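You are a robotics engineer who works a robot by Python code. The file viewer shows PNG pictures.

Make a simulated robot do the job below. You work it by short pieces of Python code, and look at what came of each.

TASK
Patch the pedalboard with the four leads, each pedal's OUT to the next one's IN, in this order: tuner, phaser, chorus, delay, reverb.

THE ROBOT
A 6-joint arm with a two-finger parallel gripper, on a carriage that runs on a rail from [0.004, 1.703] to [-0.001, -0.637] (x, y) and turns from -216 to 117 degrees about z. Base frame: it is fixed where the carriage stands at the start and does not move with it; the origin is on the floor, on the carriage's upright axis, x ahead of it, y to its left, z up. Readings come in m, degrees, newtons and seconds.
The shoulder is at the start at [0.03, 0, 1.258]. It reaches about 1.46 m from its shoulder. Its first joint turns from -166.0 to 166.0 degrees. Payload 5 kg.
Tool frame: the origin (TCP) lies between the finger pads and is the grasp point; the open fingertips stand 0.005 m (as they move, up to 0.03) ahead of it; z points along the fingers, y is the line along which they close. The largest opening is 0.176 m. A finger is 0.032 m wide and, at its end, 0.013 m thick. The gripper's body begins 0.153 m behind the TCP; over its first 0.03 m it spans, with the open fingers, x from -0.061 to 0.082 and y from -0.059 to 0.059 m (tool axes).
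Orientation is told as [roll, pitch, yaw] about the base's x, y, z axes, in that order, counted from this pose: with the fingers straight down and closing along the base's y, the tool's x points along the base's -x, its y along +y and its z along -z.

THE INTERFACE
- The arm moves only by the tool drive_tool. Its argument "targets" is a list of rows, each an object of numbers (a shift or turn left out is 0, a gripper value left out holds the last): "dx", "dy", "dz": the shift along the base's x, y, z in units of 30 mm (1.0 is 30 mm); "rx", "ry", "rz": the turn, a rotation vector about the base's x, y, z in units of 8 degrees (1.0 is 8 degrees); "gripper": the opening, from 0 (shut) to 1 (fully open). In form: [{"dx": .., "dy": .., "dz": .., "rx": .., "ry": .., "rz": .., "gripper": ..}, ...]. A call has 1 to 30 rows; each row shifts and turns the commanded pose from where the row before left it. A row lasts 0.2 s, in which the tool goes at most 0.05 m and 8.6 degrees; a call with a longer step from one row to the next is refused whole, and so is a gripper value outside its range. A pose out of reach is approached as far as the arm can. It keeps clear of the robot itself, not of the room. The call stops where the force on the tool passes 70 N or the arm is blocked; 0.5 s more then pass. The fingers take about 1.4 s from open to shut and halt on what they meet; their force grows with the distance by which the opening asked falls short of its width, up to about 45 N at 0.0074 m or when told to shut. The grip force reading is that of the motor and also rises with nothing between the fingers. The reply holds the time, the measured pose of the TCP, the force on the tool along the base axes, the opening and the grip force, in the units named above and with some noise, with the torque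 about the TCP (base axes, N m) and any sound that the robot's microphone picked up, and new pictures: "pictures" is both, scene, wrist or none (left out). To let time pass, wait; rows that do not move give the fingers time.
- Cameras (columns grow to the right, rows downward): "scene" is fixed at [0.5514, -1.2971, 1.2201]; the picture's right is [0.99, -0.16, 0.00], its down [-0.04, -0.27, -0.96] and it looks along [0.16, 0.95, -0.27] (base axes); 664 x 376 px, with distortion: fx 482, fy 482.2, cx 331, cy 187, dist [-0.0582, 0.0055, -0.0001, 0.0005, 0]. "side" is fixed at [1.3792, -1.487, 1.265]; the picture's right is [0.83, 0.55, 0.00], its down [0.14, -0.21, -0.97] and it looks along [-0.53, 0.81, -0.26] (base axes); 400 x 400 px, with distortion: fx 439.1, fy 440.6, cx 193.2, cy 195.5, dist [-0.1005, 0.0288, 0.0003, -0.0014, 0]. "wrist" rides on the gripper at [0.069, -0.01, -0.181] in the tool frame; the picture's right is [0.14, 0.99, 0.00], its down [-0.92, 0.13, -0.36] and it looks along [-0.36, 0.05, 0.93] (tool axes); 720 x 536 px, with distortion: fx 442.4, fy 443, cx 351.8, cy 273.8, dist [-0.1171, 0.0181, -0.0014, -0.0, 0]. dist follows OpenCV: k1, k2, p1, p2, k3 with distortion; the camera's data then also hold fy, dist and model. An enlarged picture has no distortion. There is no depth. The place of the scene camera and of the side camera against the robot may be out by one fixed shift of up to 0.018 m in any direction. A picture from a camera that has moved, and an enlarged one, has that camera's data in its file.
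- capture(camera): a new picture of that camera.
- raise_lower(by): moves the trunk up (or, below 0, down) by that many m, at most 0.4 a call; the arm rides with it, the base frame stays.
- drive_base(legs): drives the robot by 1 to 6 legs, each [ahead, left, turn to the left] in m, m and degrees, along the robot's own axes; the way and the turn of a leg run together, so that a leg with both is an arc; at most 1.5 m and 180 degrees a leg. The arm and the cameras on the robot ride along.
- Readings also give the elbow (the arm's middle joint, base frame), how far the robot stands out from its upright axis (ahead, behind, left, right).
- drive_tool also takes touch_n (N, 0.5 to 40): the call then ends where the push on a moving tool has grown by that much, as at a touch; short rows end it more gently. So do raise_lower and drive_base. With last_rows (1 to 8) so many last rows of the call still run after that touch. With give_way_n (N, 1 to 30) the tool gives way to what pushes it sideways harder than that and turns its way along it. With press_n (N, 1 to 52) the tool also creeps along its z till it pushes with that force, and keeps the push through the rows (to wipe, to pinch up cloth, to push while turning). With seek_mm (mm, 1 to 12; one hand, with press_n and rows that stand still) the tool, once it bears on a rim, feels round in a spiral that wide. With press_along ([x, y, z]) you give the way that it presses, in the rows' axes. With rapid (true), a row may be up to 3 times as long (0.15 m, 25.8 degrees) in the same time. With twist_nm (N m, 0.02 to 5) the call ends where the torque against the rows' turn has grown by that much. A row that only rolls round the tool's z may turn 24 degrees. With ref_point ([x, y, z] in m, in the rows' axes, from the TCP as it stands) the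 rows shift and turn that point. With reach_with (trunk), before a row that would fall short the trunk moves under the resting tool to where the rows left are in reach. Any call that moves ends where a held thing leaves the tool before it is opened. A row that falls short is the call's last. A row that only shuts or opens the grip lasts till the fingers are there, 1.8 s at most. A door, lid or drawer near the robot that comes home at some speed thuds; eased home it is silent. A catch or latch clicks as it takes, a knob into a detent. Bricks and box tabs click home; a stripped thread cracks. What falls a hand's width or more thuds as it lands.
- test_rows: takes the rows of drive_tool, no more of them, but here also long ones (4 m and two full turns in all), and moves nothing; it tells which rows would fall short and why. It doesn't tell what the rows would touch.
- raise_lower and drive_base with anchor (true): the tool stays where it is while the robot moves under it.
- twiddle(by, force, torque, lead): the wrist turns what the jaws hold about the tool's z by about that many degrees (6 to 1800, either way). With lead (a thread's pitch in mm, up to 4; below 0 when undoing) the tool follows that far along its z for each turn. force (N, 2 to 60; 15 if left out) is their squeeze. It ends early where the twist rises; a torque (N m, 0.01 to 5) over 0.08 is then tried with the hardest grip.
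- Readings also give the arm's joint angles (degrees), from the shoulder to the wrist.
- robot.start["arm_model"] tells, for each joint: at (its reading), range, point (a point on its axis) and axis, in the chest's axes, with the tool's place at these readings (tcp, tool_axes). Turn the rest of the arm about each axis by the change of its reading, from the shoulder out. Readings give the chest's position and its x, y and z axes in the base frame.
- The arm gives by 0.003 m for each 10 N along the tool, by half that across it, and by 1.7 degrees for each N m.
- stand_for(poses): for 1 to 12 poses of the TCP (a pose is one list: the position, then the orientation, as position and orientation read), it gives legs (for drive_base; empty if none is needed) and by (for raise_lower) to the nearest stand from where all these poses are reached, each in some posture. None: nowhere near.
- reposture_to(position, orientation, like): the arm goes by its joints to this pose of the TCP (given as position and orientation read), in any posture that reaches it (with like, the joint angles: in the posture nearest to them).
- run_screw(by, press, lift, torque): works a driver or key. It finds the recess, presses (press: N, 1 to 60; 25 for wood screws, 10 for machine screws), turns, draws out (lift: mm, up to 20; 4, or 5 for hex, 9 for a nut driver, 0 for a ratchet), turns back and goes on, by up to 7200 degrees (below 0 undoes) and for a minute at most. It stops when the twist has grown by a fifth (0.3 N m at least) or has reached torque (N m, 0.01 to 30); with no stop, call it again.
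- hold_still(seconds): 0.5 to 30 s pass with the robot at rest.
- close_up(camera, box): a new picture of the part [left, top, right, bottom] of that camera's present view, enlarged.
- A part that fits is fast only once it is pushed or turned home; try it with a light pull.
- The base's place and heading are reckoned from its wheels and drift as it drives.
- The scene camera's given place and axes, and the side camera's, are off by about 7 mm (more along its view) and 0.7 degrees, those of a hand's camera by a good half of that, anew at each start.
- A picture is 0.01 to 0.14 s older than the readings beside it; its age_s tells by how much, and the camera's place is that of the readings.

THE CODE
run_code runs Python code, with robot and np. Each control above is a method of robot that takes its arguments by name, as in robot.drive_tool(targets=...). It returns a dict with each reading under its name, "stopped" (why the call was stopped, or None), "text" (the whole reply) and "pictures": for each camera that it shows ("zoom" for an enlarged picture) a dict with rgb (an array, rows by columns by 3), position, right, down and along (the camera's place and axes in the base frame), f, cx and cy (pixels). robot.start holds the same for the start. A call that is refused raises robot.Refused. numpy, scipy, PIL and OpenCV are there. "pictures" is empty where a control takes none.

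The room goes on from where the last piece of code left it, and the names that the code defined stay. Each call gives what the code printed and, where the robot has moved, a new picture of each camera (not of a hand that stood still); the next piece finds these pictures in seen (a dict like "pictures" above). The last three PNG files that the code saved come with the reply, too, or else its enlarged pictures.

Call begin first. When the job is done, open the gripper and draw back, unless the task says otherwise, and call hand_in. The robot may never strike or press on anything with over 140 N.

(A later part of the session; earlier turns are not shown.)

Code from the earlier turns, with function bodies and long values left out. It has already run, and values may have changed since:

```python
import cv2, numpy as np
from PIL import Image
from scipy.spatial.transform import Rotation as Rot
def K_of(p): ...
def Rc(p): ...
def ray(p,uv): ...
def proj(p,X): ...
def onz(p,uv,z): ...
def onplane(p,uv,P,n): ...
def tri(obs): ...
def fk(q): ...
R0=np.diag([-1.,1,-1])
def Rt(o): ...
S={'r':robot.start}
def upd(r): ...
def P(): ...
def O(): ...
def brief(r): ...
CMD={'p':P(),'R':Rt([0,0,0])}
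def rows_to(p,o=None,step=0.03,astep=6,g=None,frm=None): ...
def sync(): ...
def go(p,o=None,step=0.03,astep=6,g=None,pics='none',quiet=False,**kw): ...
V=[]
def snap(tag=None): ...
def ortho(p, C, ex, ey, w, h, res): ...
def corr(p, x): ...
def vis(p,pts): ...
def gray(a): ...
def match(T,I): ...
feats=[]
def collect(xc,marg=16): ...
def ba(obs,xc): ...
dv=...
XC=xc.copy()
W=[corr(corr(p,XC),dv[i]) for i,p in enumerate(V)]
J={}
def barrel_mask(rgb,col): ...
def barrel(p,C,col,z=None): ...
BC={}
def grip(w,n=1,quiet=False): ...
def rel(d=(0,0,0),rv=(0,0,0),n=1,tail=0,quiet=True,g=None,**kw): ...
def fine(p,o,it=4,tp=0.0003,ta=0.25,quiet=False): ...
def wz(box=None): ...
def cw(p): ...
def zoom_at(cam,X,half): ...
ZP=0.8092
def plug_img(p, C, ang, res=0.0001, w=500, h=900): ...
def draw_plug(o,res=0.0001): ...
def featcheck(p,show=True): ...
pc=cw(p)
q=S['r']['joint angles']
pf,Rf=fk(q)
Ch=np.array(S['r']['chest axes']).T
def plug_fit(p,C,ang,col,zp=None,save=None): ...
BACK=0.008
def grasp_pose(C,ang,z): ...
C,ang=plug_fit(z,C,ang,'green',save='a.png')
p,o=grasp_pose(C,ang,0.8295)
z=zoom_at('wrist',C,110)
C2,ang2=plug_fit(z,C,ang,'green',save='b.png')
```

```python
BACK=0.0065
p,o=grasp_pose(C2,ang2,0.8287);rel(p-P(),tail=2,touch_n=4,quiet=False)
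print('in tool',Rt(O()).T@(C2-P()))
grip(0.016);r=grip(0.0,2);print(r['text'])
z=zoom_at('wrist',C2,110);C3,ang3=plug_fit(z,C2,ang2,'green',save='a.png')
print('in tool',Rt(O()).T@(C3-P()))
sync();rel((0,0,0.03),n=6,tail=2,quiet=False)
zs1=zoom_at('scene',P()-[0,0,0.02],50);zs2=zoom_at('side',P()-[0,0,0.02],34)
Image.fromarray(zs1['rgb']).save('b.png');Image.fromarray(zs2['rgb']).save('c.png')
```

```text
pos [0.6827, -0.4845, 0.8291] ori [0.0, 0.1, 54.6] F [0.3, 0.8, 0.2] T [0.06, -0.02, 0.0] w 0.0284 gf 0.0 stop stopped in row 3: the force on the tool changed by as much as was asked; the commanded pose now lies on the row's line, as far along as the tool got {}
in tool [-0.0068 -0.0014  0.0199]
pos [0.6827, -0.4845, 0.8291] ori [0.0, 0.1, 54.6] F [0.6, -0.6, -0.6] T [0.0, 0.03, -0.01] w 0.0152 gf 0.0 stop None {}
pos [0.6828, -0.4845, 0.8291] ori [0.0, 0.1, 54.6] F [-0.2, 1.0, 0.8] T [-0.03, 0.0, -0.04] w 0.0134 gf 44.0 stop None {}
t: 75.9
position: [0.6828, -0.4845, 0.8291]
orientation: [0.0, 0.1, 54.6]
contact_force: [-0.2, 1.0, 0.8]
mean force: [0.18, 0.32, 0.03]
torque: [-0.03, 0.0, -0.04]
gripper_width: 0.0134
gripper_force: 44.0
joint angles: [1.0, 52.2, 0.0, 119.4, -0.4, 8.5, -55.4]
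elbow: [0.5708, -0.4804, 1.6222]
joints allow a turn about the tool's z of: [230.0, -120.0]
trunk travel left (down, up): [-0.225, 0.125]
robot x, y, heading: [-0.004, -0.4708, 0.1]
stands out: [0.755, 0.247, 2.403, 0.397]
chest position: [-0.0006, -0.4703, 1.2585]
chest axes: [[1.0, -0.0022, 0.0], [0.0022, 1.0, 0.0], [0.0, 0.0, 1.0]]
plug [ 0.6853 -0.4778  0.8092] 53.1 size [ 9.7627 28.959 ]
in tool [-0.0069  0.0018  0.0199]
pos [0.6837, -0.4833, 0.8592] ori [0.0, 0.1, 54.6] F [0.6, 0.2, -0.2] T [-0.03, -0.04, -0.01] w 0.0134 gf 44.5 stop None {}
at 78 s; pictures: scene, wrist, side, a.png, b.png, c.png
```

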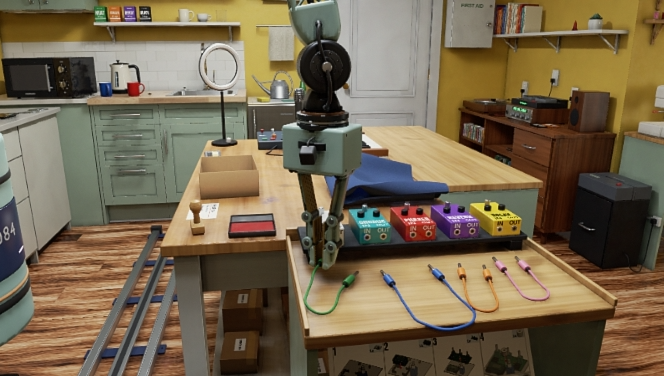

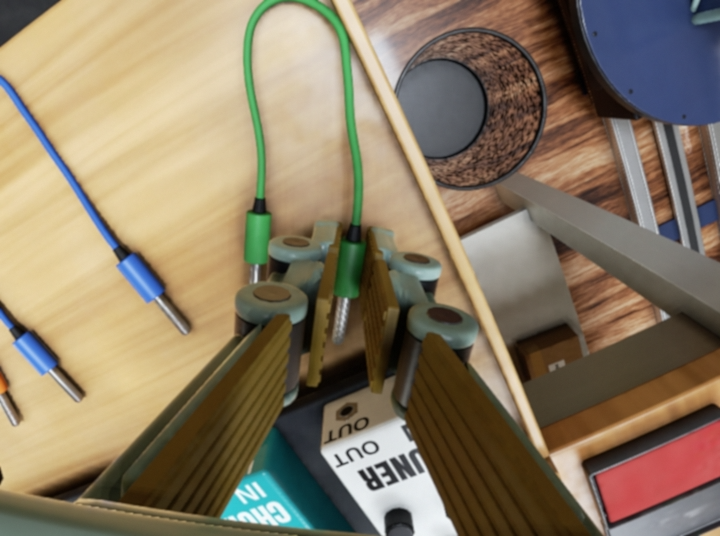

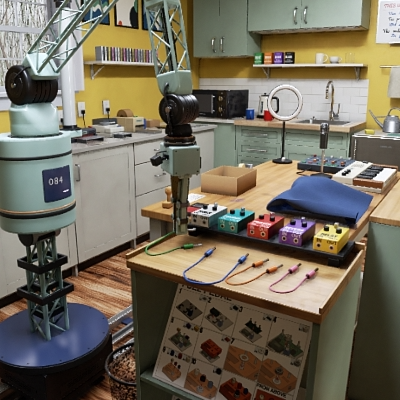

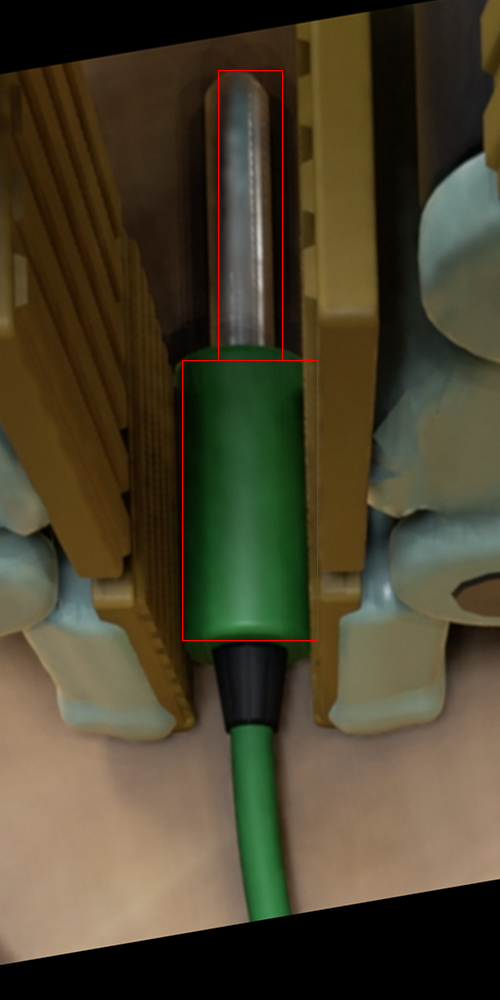

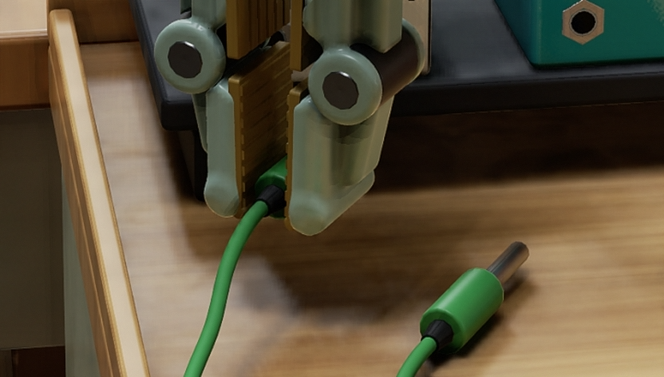

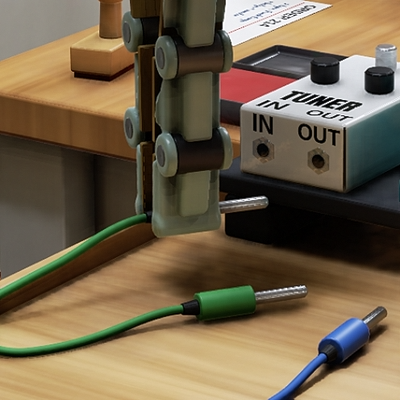

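```python
TIP=np.array([-0.050,0.0008,0.0199])
def pre(j,gap,yaw=90): return J[j]+[0,-gap,0]-Rt([0,0,yaw])@TIP
go(pre('tunO',0.02)+[0,0,0.0],[0,0,90],step=0.008,astep=3)
go(pre('tunO',0.005),[0,0,90],step=0.003,touch_n=5)
fine(pre('tunO',0.005),[0,0,90])
def tipw(): return P()+Rt(O())@TIP
def mark(p,pts,cols=((255,0,0),(0,255,0),(0,255,255))):
    im=p['rgb'].copy()
    for X,c in zip(pts,cols):
        u=proj(p,X);cv2.drawMarker(im,(int(round(u[0])),int(round(u[1]))),c,cv2.MARKER_CROSS,14,1)
    return im
def look(j):
    a=zoom_at('wrist',J[j]+[0,-0.012,0],60);b=zoom_at('scene',J[j],55);c=zoom_at('side',J[j],34)
    pts=[tipw(),J[j]]
    Image.fromarray(mark(a,pts)).save('a.png');Image.fromarray(b['rgb']).save('b.png');Image.fromarray(cv2.resize(c['rgb'],None,fx=2,fy=2,interpolation=cv2.INTER_CUBIC)).save('c.png')
    return a,b,c
a,b,c=look('tunO');print(tipw()-J['tunO'])
```

```text
pos [0.7222, -0.4807, 0.8721] ori [0.0, 0.3, 89.9] F [-0.3, 0.9, -0.6] T [-0.08, 0.1, -0.02] w 0.0134 gf 44.2 stop None {}
pos [0.722, -0.4671, 0.8715] ori [0.1, 0.3, 89.9] F [0.3, 0.0, 0.2] T [-0.04, 0.04, -0.02] w 0.0134 gf 44.7 stop None {}
fine 3 err mm [ 1.4244  0.0908 -0.8   ] ori [ 0.2  0.2 90.3] F [-0.5, 0.3, 0.1]
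[ 0.0011 -0.005  -0.001 ]
at 85 s; pictures: scene, wrist, side, a.png, b.png, c.png
```

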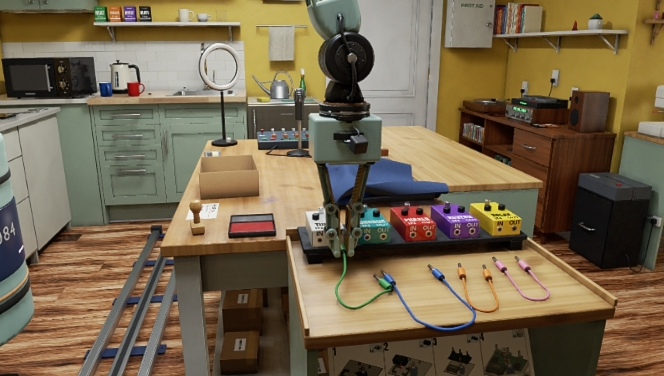

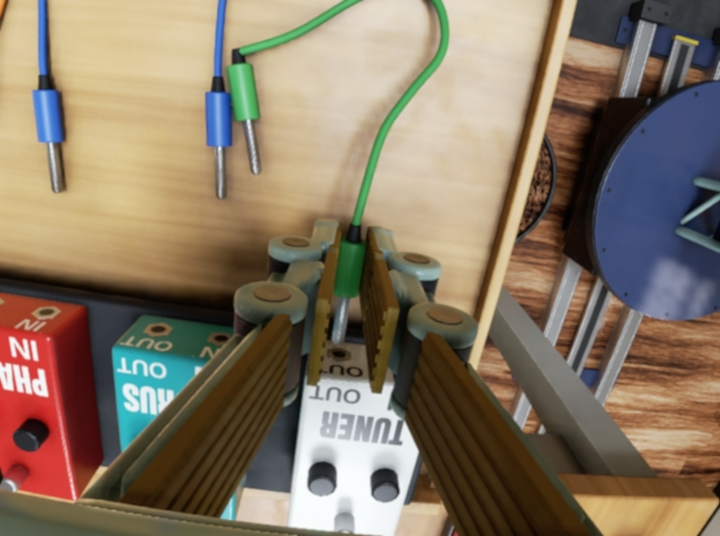

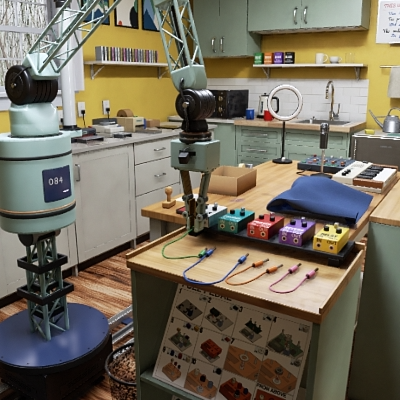

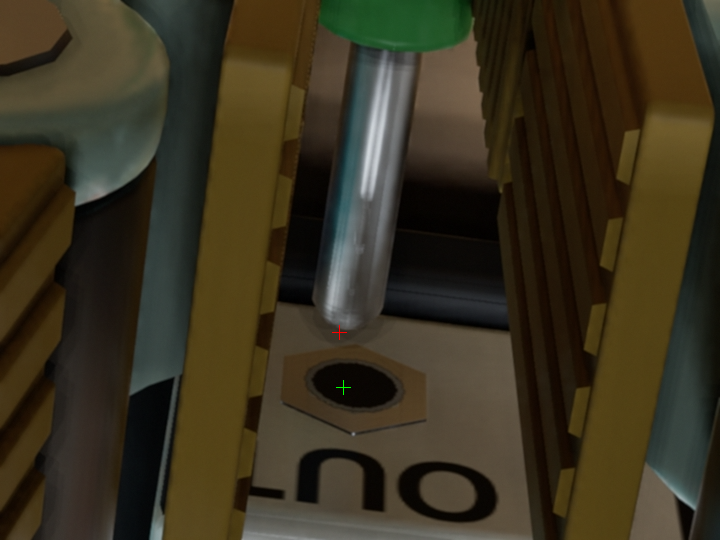

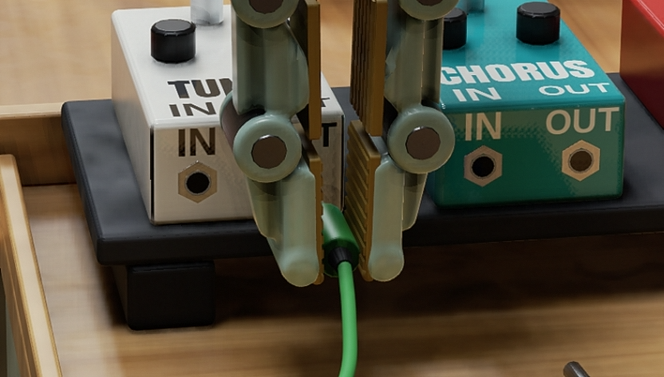

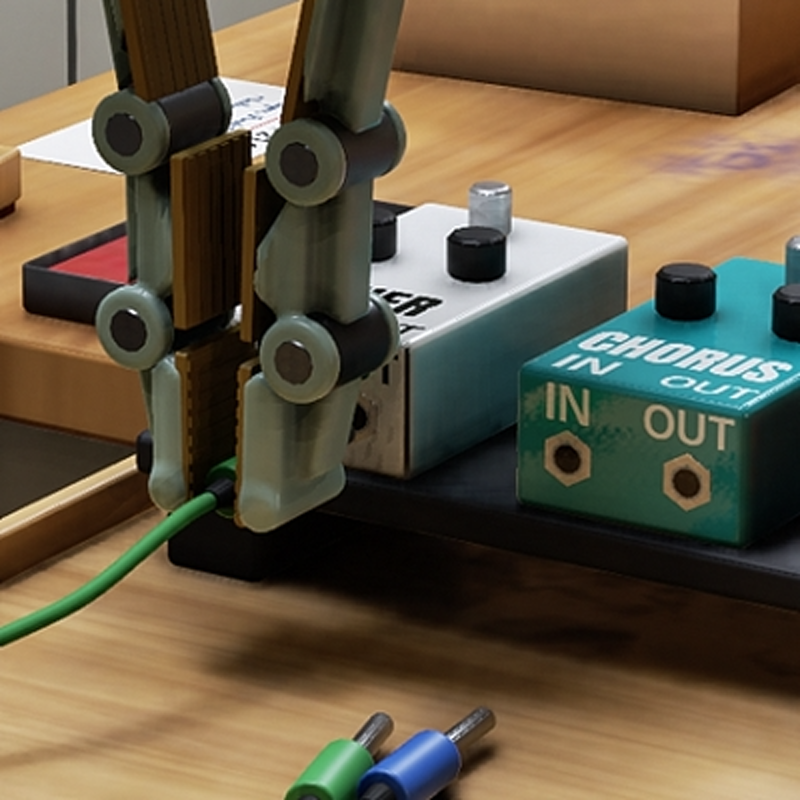

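```python
tgt=P()+[-0.0016,0.002,0.001]
for k in range(5):
    d=tgt-P()
    if np.abs(d).max()<0.0003: break
    r=rel(d*0.7,tail=2);print(d*1000,(P()-tgt)*1000,O(),r['contact_force'])
a,b,c=look('tunO');print(tipw()-J['tunO'])
Image.fromarray(ortho(a,tipw(),[1,0,0],[0,-1,0],400,600,0.00008)).save('b.png')
Image.fromarray(ortho(a,J['tunO'],[1,0,0],[0,0,-1],400,400,0.00008)).save('c.png')
```

```text
[-1.6  2.   1. ] [1.4 0.6 0. ] [ 0.2  0.2 90.3] [0.0, -0.3, -0.4]
[-1.4 -0.6  0. ] [ 0.4 -1.6 -0.8] [ 0.2  0.2 90.3] [0.3, 0.2, 0.4]
[-0.4  1.6  0.8] [-0.3 -0.1  0. ] [ 0.2  0.2 90.3] [-1.0, 0.3, -0.6]
[-0.0008 -0.0031  0.    ]
at 87 s; pictures: scene, wrist, side, a.png, b.png, c.png
```

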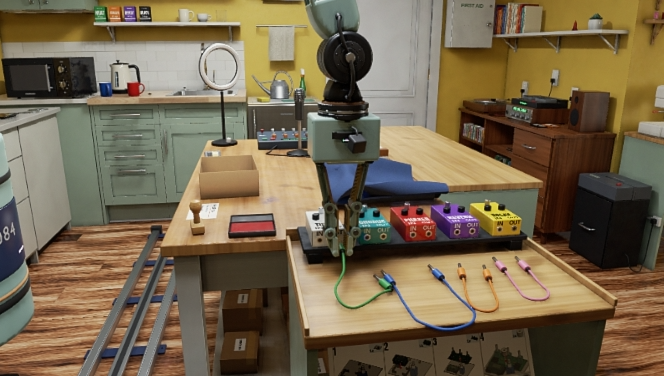

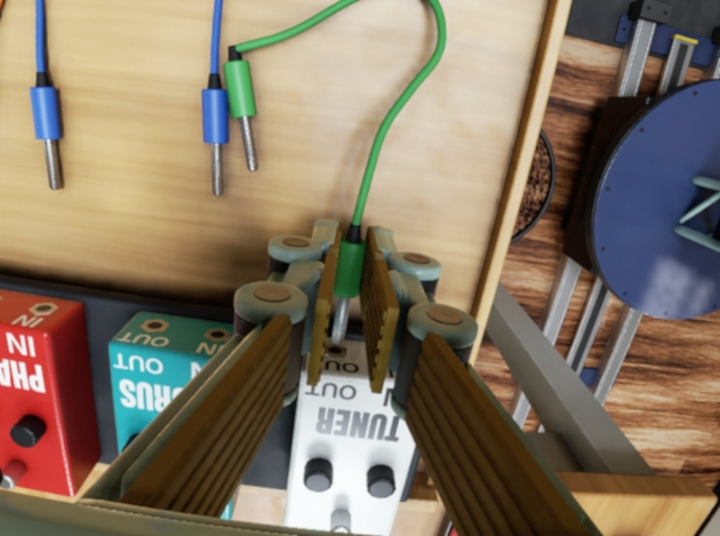

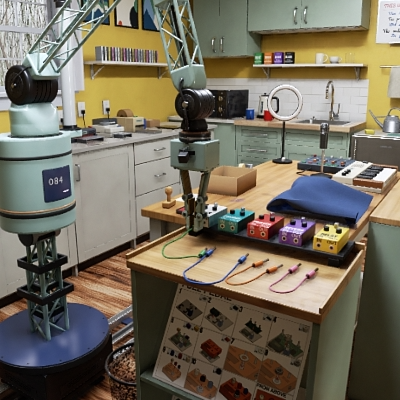

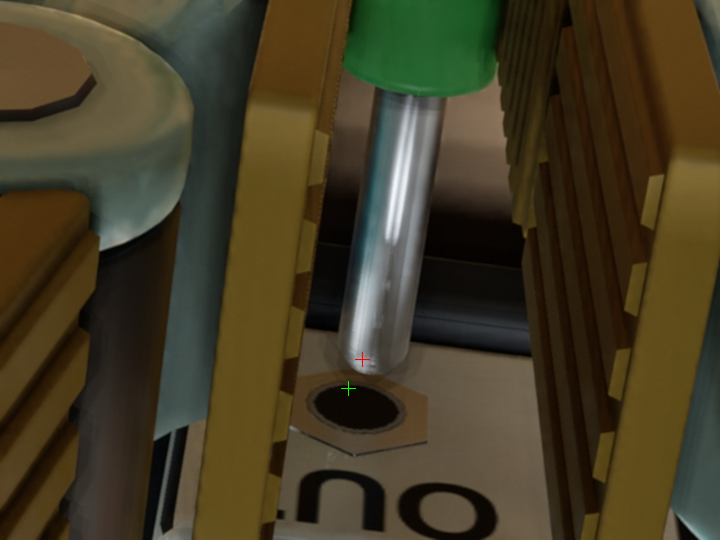

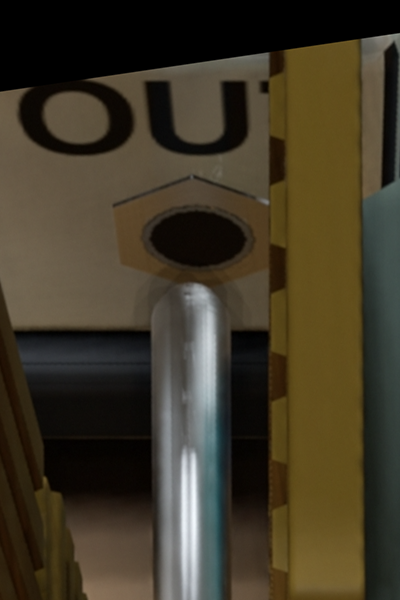

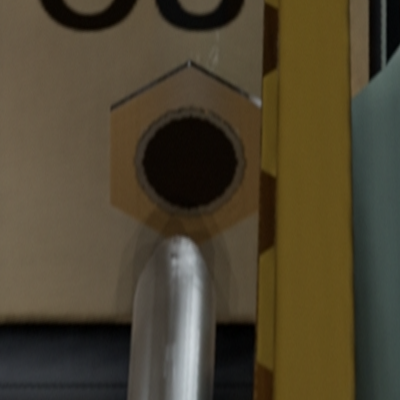

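```python
for k in range(4):
    r=upd(robot.hold_still(seconds=0.5));print(r['t'],r['position'],r['orientation'],r['joint angles'])
a,b,c=look('tunO');print(tipw()-J['tunO'])
pw=robot.capture(camera='wrist')['pictures']['wrist']
print(Rt(O()).T@(pw['position']-P()),Rt(O()).T@Rc(pw))
Image.fromarray(ortho(a,tipw(),[1,0,0],[0,-1,0],400,600,0.00008)).save('b.png')
Image.fromarray(ortho(a,J['tunO'],[1,0,0],[0,0,-1],400,400,0.00008)).save('c.png')
```

```text
87.5 [0.7217, -0.4657, 0.872] [0.2, 0.2, 90.3] [-0.6, 49.4, 0.0, 114.9, -0.7, 15.8, -89.1]
88.0 [0.7217, -0.4657, 0.872] [0.2, 0.2, 90.3] [-0.6, 49.4, 0.0, 114.9, -0.7, 15.8, -89.1]
88.5 [0.7217, -0.4657, 0.872] [0.2, 0.2, 90.3] [-0.6, 49.4, 0.0, 114.9, -0.7, 15.8, -89.1]
89.0 [0.7217, -0.4657, 0.872] [0.2, 0.2, 90.3] [-0.6, 49.4, 0.0, 114.9, -0.7, 15.8, -89.1]
[-0.0008 -0.0031  0.    ]
[ 0.0675 -0.0089 -0.1822] [[ 0.1389 -0.9228 -0.3592]
 [ 0.9902  0.1301  0.0489]
 [ 0.0015 -0.3626  0.9319]]
at 89 s; pictures: scene, wrist, side, a.png, b.png, c.png
```

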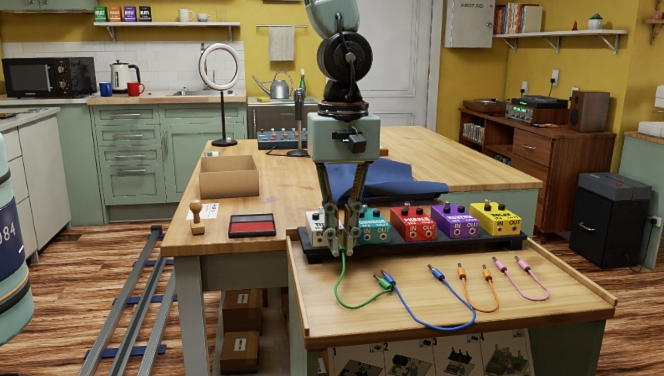

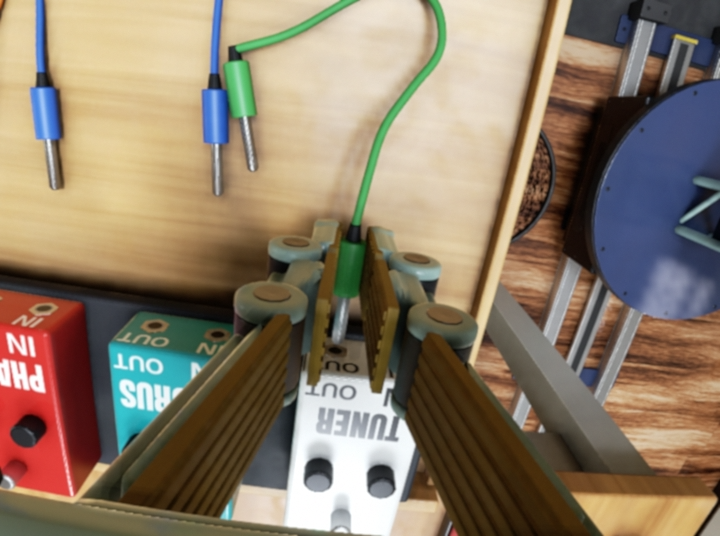

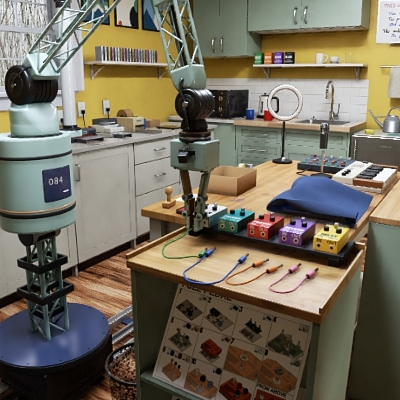

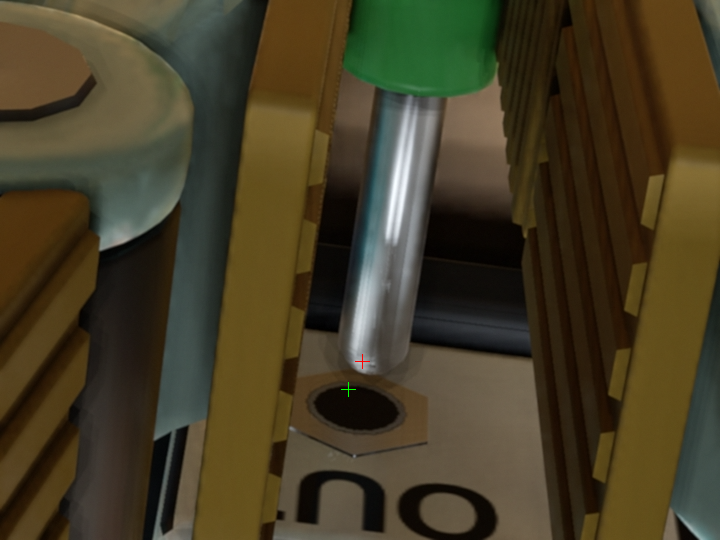

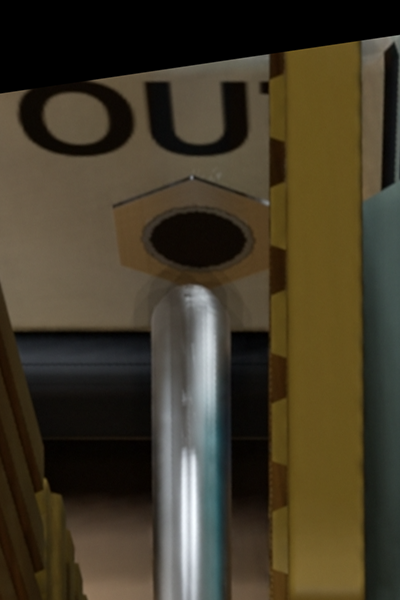

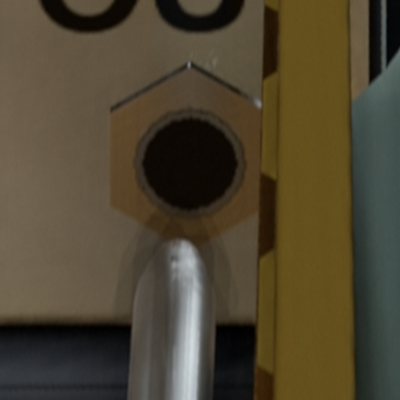

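```python
for i,p in enumerate(V):
    R=Rt(p['ori']);print(i,(R.T@(p['position']-p['tcp']))*1000,Rot.from_matrix(R.T@Rc(p)).as_rotvec(degrees=True),dv[i,:3]*1000,np.degrees(dv[i,3:]))
w=robot.start['pictures']['wrist'];R=Rt(robot.start['orientation']);print(R.T@(w['position']-robot.start['position']))
for k in range(3):
    c=robot.capture(camera='wrist');print(c.keys(),c['pictures']['wrist']['position'],c['pictures']['wrist']['along'])
featcheck(cw(c['pictures']['wrist']))
```

```text
0 [  68.5      -9.2843 -180.9165] [-17.3662 -15.2899  81.1469] [-0.1562 -0.1109  0.095 ] [ 0.0205 -0.0193  0.0524]
1 [  69.6864   -8.4863 -179.737 ] [-17.4057 -15.2004  81.2192] [-0.2374  0.3237  0.0985] [-0.0489 -0.0527 -0.0126]
2 [  68.6847  -11.0846 -180.7398] [-17.4314 -15.2256  81.2054] [0.773  0.0172 0.1203] [ 0.0003  0.0754 -0.0373]
3 [  69.5845   -8.2945 -179.63  ] [-17.5673 -15.3065  80.9721] [-0.4058  0.0201  0.0571] [-0.0069 -0.054   0.0371]
4 [  67.6852   -8.2015 -181.4146] [-17.4779 -15.3537  81.1346] [ 0.1614 -0.5202  0.0108] [ 0.1646  0.035  -0.03  ]
5 [  67.8534   -9.2241 -179.8351] [-17.5072 -15.1051  80.9183] [-0.5512  0.0396 -0.8115] [-0.0342 -0.102   0.0465]
6 [  68.6856  -10.2432 -179.4408] [-17.3333 -15.1378  81.0508] [ 0.3355  0.5791 -0.2569] [-0.111   0.204  -0.0078]
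7 [  67.8071   -8.8827 -181.78  ] [-17.4008 -15.3221  81.115 ] [-0.0162  0.0318  0.0867] [-0.0053 -0.0026  0.0319]
8 [  68.9827  -10.6602 -180.5847] [-17.4238 -14.9877  81.0559] [0.3231 0.5348 0.2295] [-0.1045  0.0535  0.0073]
9 [  67.9833  -10.0407 -180.0743] [-17.4776 -15.2904  81.0335] [ 0.4939 -0.2573 -0.4506] [ 0.0808  0.0694 -0.0137]
10 [  68.9505   -9.7018 -180.0193] [-17.6376 -15.1655  80.9167] [ 0.098  -0.0737  0.1108] [ 0.0023  0.0086 -0.0352]
11 [  70.6486   -9.9494 -181.7236] [-17.5749 -15.2399  80.9858] [-0.0663 -0.1248  0.5005] [ 0.0508 -0.0275  0.0216]
12 [  69.643    -9.7376 -181.0272] [-17.4558 -15.2949  81.164 ] [ 0.1052 -0.1063  0.0453] [ 0.0223  0.0574 -0.0847]
13 [  66.6549  -10.1215 -179.8179] [-17.63   -15.2141  80.9769] [-0.3021 -0.0953 -0.1232] [ 0.0106 -0.0708  0.0042]
14 [  69.1293   -9.1392 -179.8571] [-17.4854 -15.0286  80.9045] [-0.1698  0.4623 -0.0652] [-0.1699 -0.0338 -0.0092]
15 [  68.6978   -9.4422 -181.1962] [-17.5935 -15.1812  81.0237] [-0.0406 -0.2081 -0.1637] [ 0.0635 -0.0108  0.0088]
[ 0.0672 -0.0081 -0.1816]
dict_keys(['stopped', 'text', 'taken', 'pictures']) [ 0.7316 -0.5325  1.0544] [-0.054   0.3557 -0.933 ]
dict_keys(['stopped', 'text', 'taken', 'pictures']) [ 0.7316 -0.5325  1.0544] [-0.054   0.3557 -0.933 ]
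dict_keys(['stopped', 'text', 'taken', 'pictures']) [ 0.7316 -0.5325  1.0544] [-0.054   0.3557 -0.933 ]
top01 0.92 [-0.7994  1.6195 -0.    ] [1.154  2.6932]
jack01 0.91 [-0.6584 -0.      2.3386] [1.0824 2.3932]
top11 0.86 [-0.2835  1.5871 -0.    ] [0.6933 2.6163]
jack11 0.97 [-1.6281 -0.      2.6852] [0.9812 2.7974]
top2-1 0.93 [-0.3475  1.9451 -0.    ] [1.168  3.2371]
jack2-1 0.92 [-2.5129 -0.      3.0739] [0.8268 3.0878]
at 89 s; pictures: none, as the robot has not moved
```

```python
CT=np.array([0.0687,-0.0095,-0.1805])
RTC=Rot.from_matrix([Rt(p['ori']).T@Rc(p) for p in V]).mean().as_matrix()
def pose():
    p=robot.capture(camera='wrist')['pictures']['wrist'];R=Rc(p)@RTC.T
    return p['position']-R@CT,R
def eul(R): return Rot.from_matrix(R@R0).as_euler('xyz',degrees=True)
def Fm(s=0.8):
    r=upd(robot.hold_still(seconds=s));return np.array(r['mean force'])
F0=Fm(1.5);print('F0',F0,pose()[0])
rel((0.0005,0,0),tail=1)
for k in range(5):
    r=rel((0,0.003,0),n=3,touch_n=7);f=Fm()-F0;print(pose()[0],f,r['stopped'])
    if r['stopped'] or np.linalg.norm(f)>6: break
a,b,c=look('tunO')
```

```text
F0 [-0.18 -0.12 -0.21] [ 0.7214 -0.4645  0.8737]
[ 0.7216 -0.4617  0.8728] [0.31 0.33 0.13] None
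[ 0.7213 -0.4586  0.8725] [ 1.49 -2.19  0.73] None
[ 0.721  -0.4566  0.8727] [ 2.27 -1.94  2.9 ] None
[ 0.7228 -0.4533  0.8741] [ 2.16 -0.02  0.83] None
[ 0.7218 -0.4507  0.8737] [ 2.41 -2.63  3.27] None
at 100 s; pictures: scene, wrist, side, a.png, b.png, c.png
```

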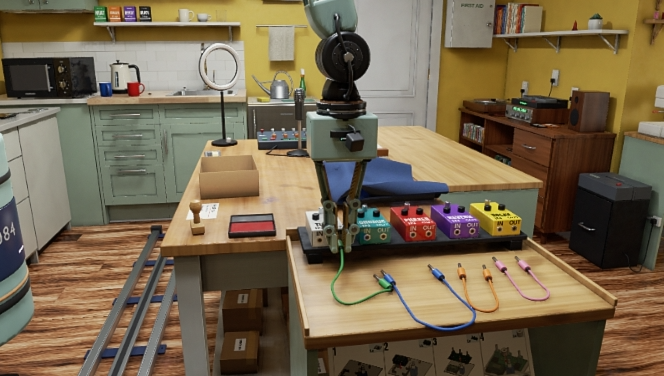

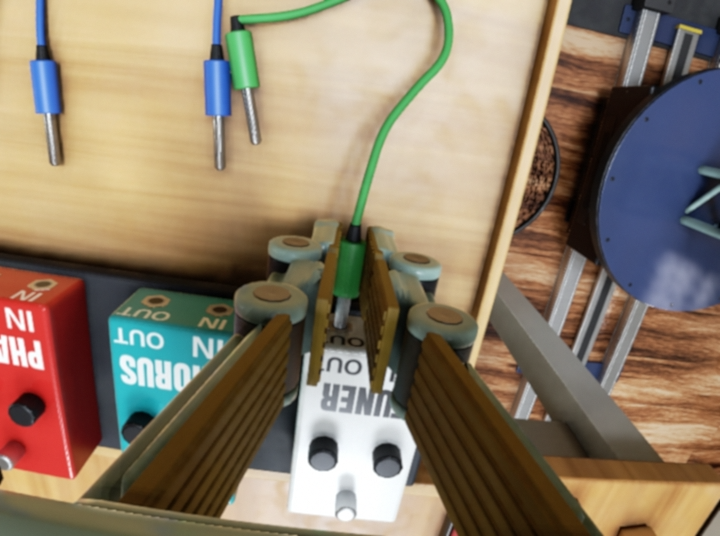

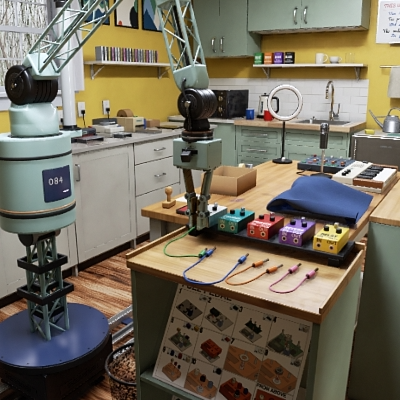

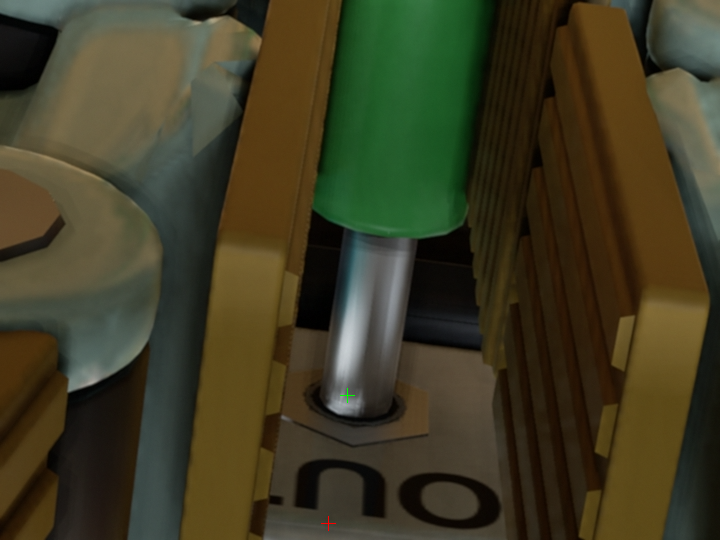

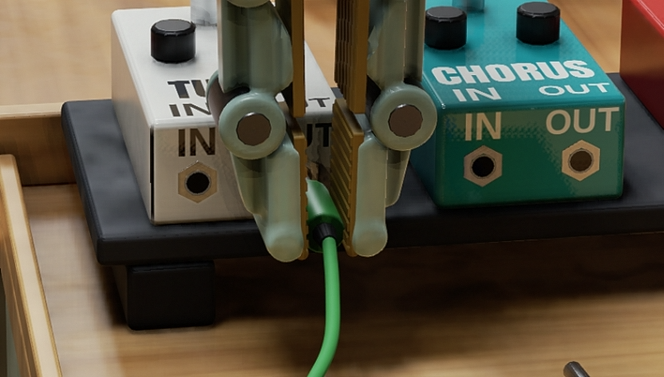

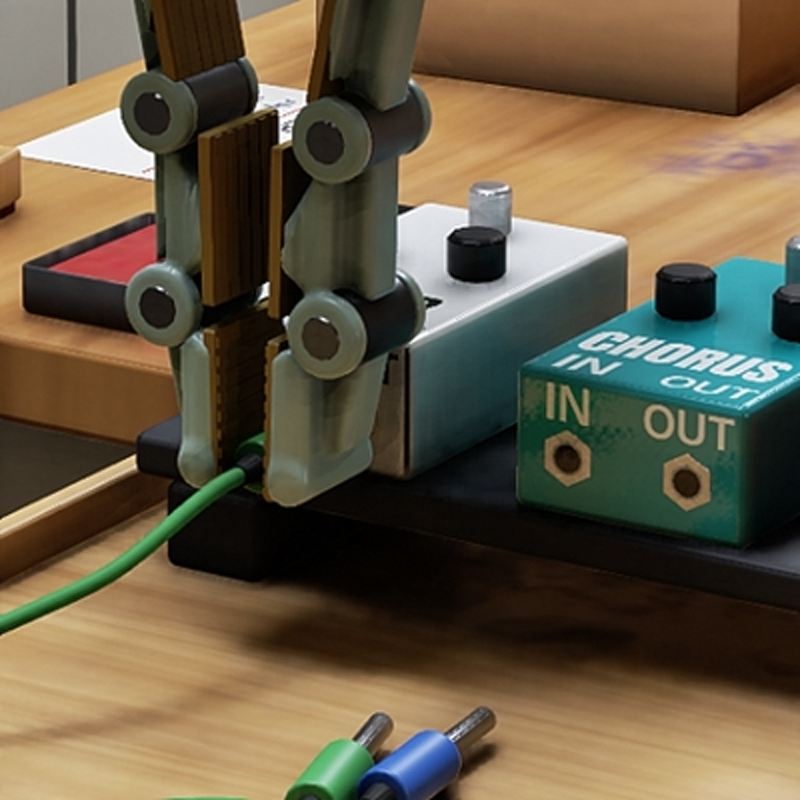

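```python
def extra(r):
    known=('t:','position:','orientation:','contact_force:','mean force:','torque:','gripper_','joint','elbow','trunk','robot x','stands out','chest')
    return [l for l in r['text'].split('\n') if not l.startswith(known)]
f=Fm()-F0
for k in range(9):
    lat=np.clip(np.array([f[0]*0.00012,0,f[2]*0.0002]),-0.0006,0.0006)
    r=rel(lat+[0,0.003 if k<4 else 0.002,0],n=2,touch_n=15);e=extra(r);f=Fm()-F0;print(pose()[0],f,S['r']['torque'],e,extra(S['r']))
    if r['stopped'] or f[1]<-14: break
a,b,c=look('tunO')
```

```text
[ 0.7221 -0.4472  0.8741] [ 0.72 -2.43  0.5 ] [-0.02, 0.02, -0.05] [] []
[ 0.7229 -0.4446  0.8736] [ 0.71 -1.89  0.51] [-0.01, -0.05, 0.02] [] []
[ 0.7219 -0.4436  0.874 ] [ 1.22 -6.53  0.52] [-0.09, 0.0, -0.04] [] []
[ 0.7224 -0.4401  0.8742] [ -1.06 -10.89   0.58] [-0.19, 0.02, 0.07] [] []
[ 0.7229 -0.4386  0.8738] [ 0.27 -8.84  0.23] [-0.19, 0.05, 0.04] [] []
[ 0.7226 -0.4367  0.8729] [ 0.95 -8.92 -0.14] [-0.2, -0.01, -0.04] [] []
[ 0.7222 -0.4348  0.8744] [ 1.26 -8.54  0.14] [-0.21, -0.04, -0.07] [] []
[ 0.7223 -0.4329  0.8733] [-0.88 -8.79  0.17] [-0.22, 0.02, 0.04] [] []
[ 0.7222 -0.431   0.8741] [  1.23 -11.75   0.27] [-0.22, -0.02, -0.05] ['heard: snap'] []
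at 115 s; pictures: scene, wrist, side, a.png, b.png, c.png
```

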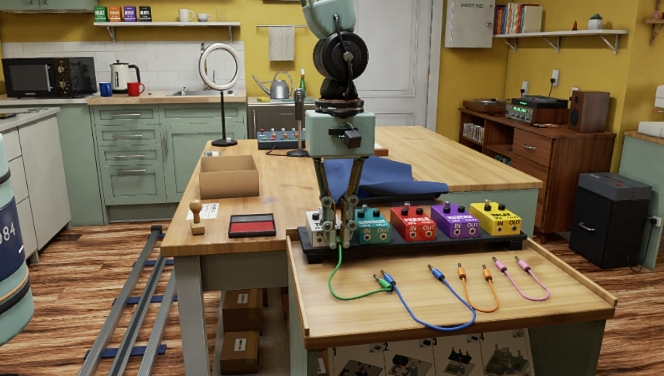

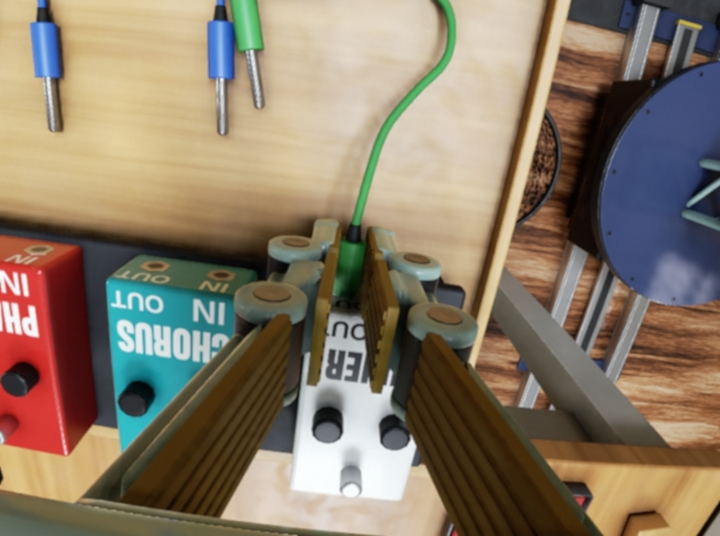

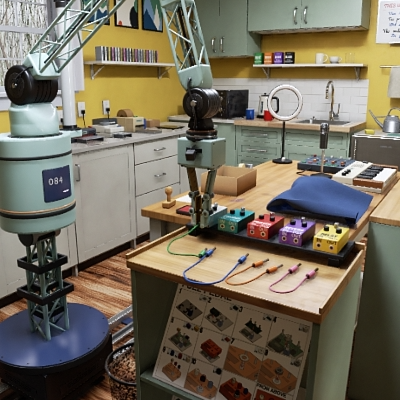

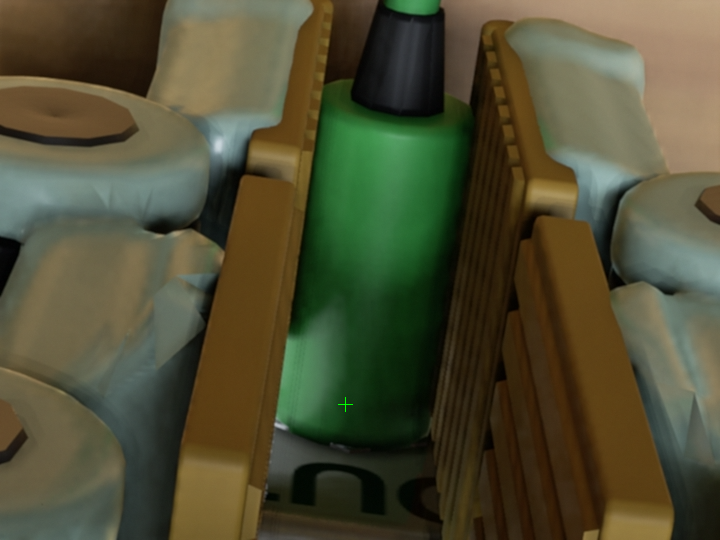

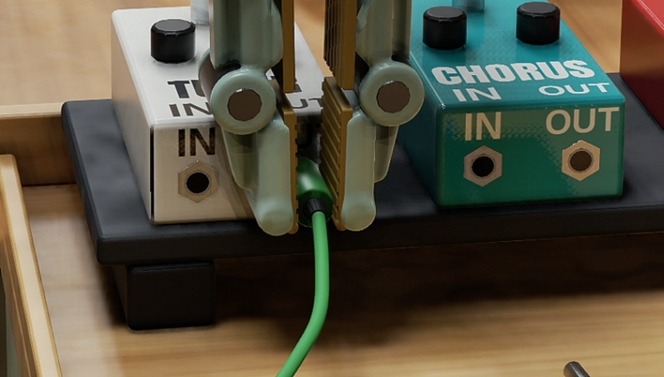

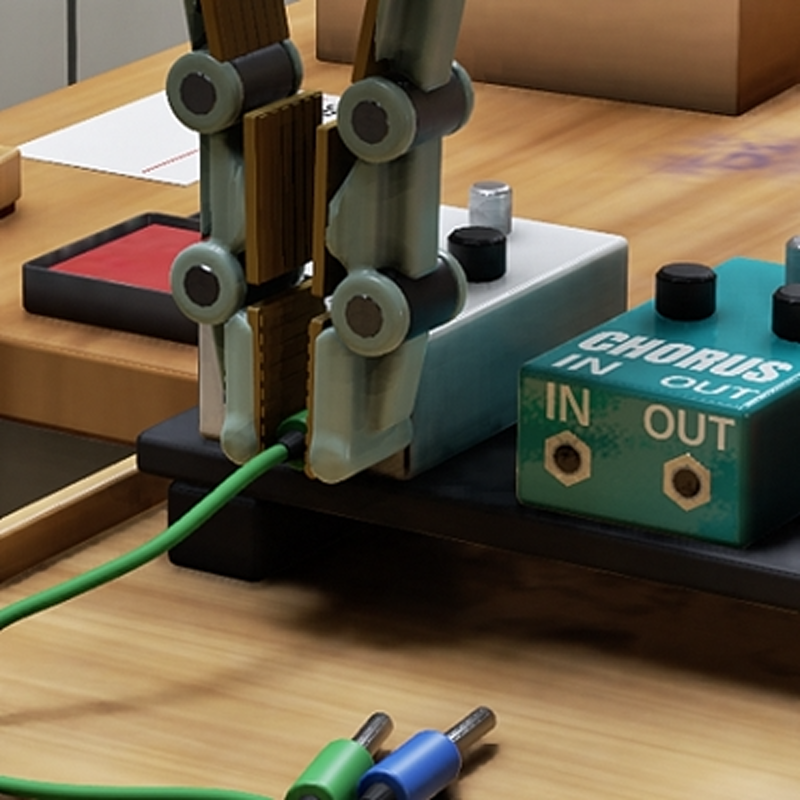

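```python
r=rel((0,0.001,0),n=1,touch_n=12);print(pose()[0],Fm()-F0,extra(r))
for k in range(5):
    r=rel((0,-0.001 if k<2 else -0.0007,0),n=1);f=Fm()-F0;print(pose()[0],f,extra(r))
    if f[1]>2.5: break
rel((0,f[1]*0.00015,0));print(Fm()-F0)
grip(0.022,2)
rel((0,-0.003,0.05),n=8,tail=1,touch_n=6,quiet=False)
sync();CMD['R']=Rt([0,0,90])
go([0.77,-0.50,0.93],[0,0,90]);grip(0.09)
b=zoom_at('scene',[0.75,-0.47,0.83],70);c=zoom_at('side',J['tunO'],34)
Image.fromarray(b['rgb']).save('b.png');Image.fromarray(cv2.resize(c['rgb'],None,fx=2,fy=2,interpolation=cv2.INTER_CUBIC)).save('c.png')
a=zoom_at('wrist',[0.77,-0.49,0.81],150);Image.fromarray(ortho(a,[0.77,-0.49,ZP],[1,0,0],[0,-1,0],900,800,0.00025)).save('a.png')
```

```text
[ 0.7222 -0.431   0.8742] [  0.99 -14.83   0.42] []
[ 0.7218 -0.4312  0.8734] [ -0.37 -11.15   0.2 ] []
[ 0.7234 -0.4308  0.8732] [-0.36 -6.97  0.1 ] []
[ 0.7234 -0.4308  0.8732] [-0.53 -6.99  0.07] []
[ 0.7224 -0.4304  0.8741] [-0.03 -3.48  0.07] []
[ 0.7225 -0.4304  0.874 ] [-0.21  0.   -2.77] []
[ 0.07  0.54 -2.72]
pos [0.7233, -0.431, 0.8739] ori [0.0, -0.1, 90.2] F [0.6, 0.1, -0.4] T [0.0, -0.03, -0.01] w 0.0221 gf 0.2 stop None {}
pos [0.7218, -0.4346, 0.9243] ori [0.0, -0.1, 90.2] F [-0.4, 0.6, -0.1] T [-0.03, -0.04, -0.02] w 0.0221 gf 0.1 stop None {}
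pos [0.7708, -0.5003, 0.9278] ori [0.3, -0.2, 90.1] F [1.1, -0.5, -0.1] T [0.02, 0.1, 0.03] w 0.0221 gf 0.1 stop None {}
pos [0.7714, -0.4976, 0.9297] ori [0.0, -0.2, 90.2] F [0.7, -0.3, 0.4] T [-0.01, 0.0, -0.02] w 0.0896 gf 0.1 stop None {}
at 128 s; pictures: scene, wrist, side, b.png, c.png, a.png
```

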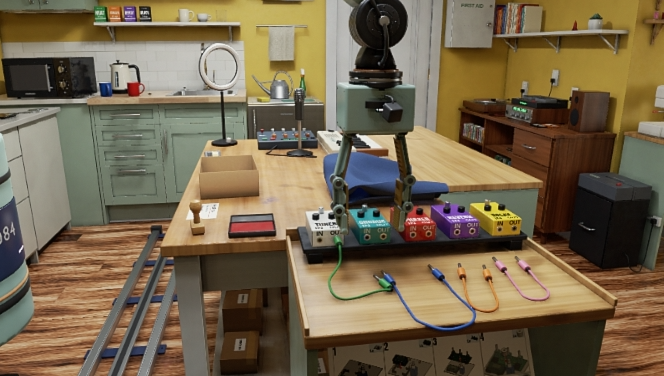

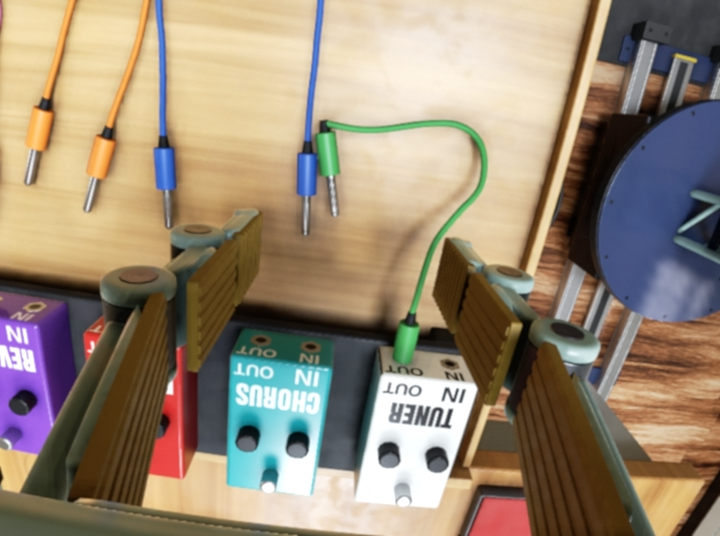

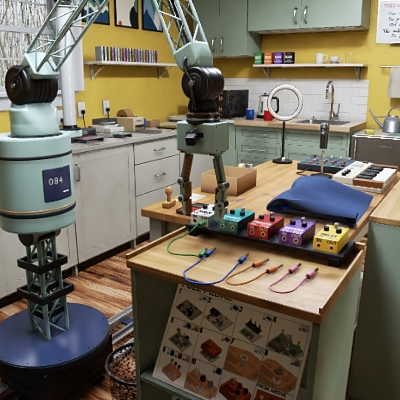

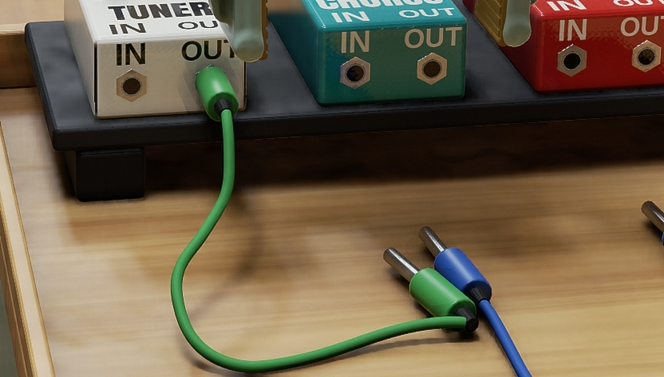

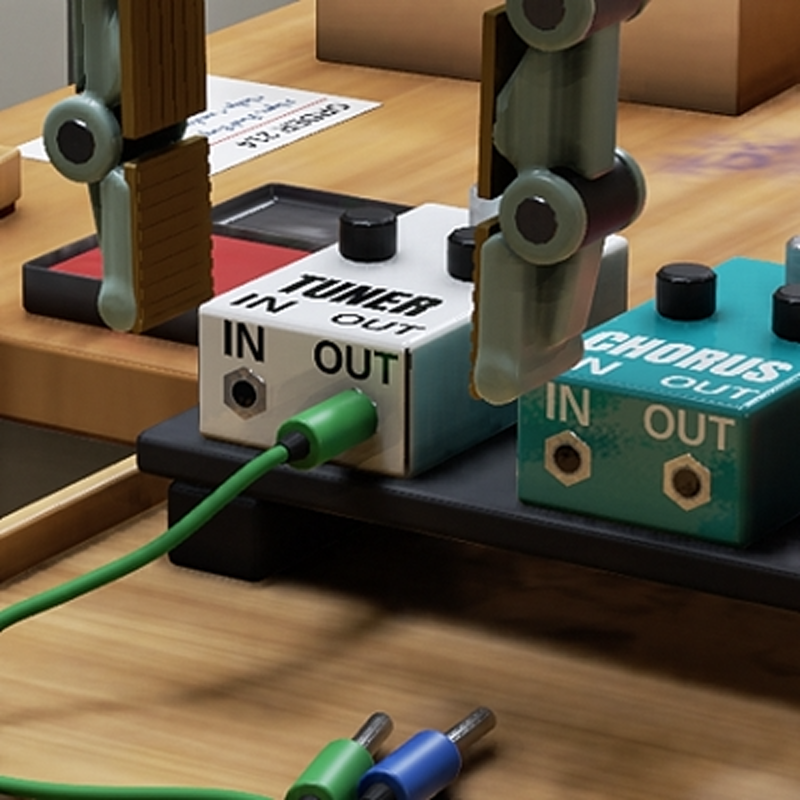

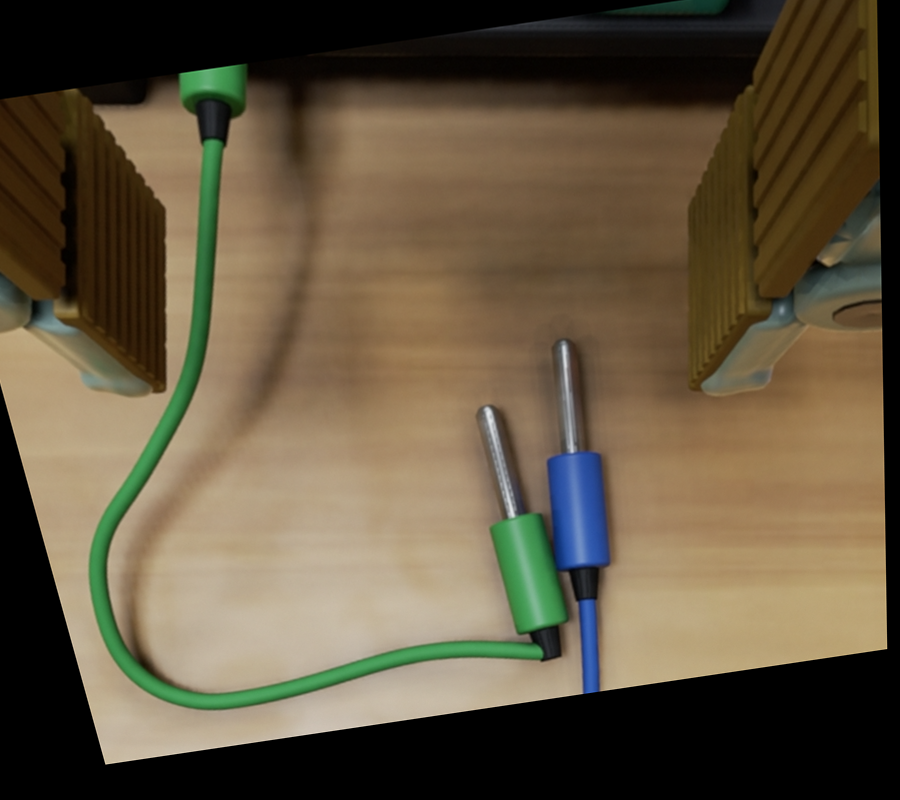

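```python
def goc(p,o,**kw):
    # go, with the commanded pose tied to the camera-derived pose
    CMD['p'],Rm=pose()
    return go(p,o,**kw)
def sync():
    CMD['p'],CMD['R']=pose()
def settle(p,o,it=2,tp=0.0006,ta=0.35):
    Rb=Rt(o) if np.shape(o)==(3,) else o
    for k in range(it):
        pp,R=pose();d=np.array(p)-pp;rv=Rot.from_matrix(Rb@R.T).as_rotvec(degrees=True)
        if np.abs(d).max()<=tp and np.abs(rv).max()<=ta: break
        assert np.linalg.norm(d)<0.01 and np.linalg.norm(rv)<4,(d,rv)
        rel(d*0.8,rv*0.7,tail=2)
    pp,R=pose();print('settle',(pp-p)*1000,eul(R))
    CMD['p']=np.array(p,float);CMD['R']=Rb
grip(0.02)
goc([0.8055,-0.583,0.85],[0,0,92],step=0.015);settle([0.8055,-0.583,0.85],[0,0,92])
def top(C,w=900,h=800,res=0.0002,half=150,fn='a.png',z=None):
    a=zoom_at('wrist',C,half) if half else cw(robot.capture(camera='wrist')['pictures']['wrist'])
    C=np.array([C[0],C[1],ZP if z is None else z]);o=ortho(a,C,[1,0,0],[0,-1,0],w,h,res).copy()
    st=0.02 if res<=0.0003 else 0.05
    for x in np.arange(np.ceil((C[0]-w*res/2)/st)*st,C[0]+w*res/2,st):
        u=int((x-C[0])/res+w/2);cv2.line(o,(u,0),(u,10),(255,255,255),1);cv2.putText(o,f'{x:.2f}',(u-16,24),0,0.45,(255,255,255),1)
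        for y in np.arange(np.ceil((C[1]-h*res/2)/st)*st,C[1]+h*res/2,st):
            v=int(-(y-C[1])/res+h/2);cv2.drawMarker(o,(u,v),(255,255,255),cv2.MARKER_CROSS,5,1)
    for y in np.arange(np.ceil((C[1]-h*res/2)/st)*st,C[1]+h*res/2,st):
        v=int(-(y-C[1])/res+h/2);cv2.putText(o,f'{y:.2f}',(2,v+4),0,0.45,(255,255,255),1)
    Image.fromarray(o).save(fn);return a
a=top([0.8055,-0.57,0.81],w=600,h=700)
```

```text
pos [0.7715, -0.4977, 0.9296] ori [0.0, -0.2, 90.2] F [-0.1, -0.4, 0.4] T [-0.03, -0.02, -0.02] w 0.0201 gf 0.0 stop None {}
pos [0.8064, -0.5847, 0.8503] ori [0.0, -0.1, 92.3] F [-0.7, 0.3, -0.2] T [0.03, -0.01, 0.0] w 0.0201 gf 0.1 stop None {}
settle [-0.5663 -0.5412 -0.6263] [ 0.3531 -0.1698 92.287 ]
at 133 s; pictures: scene, wrist, side, a.png
```

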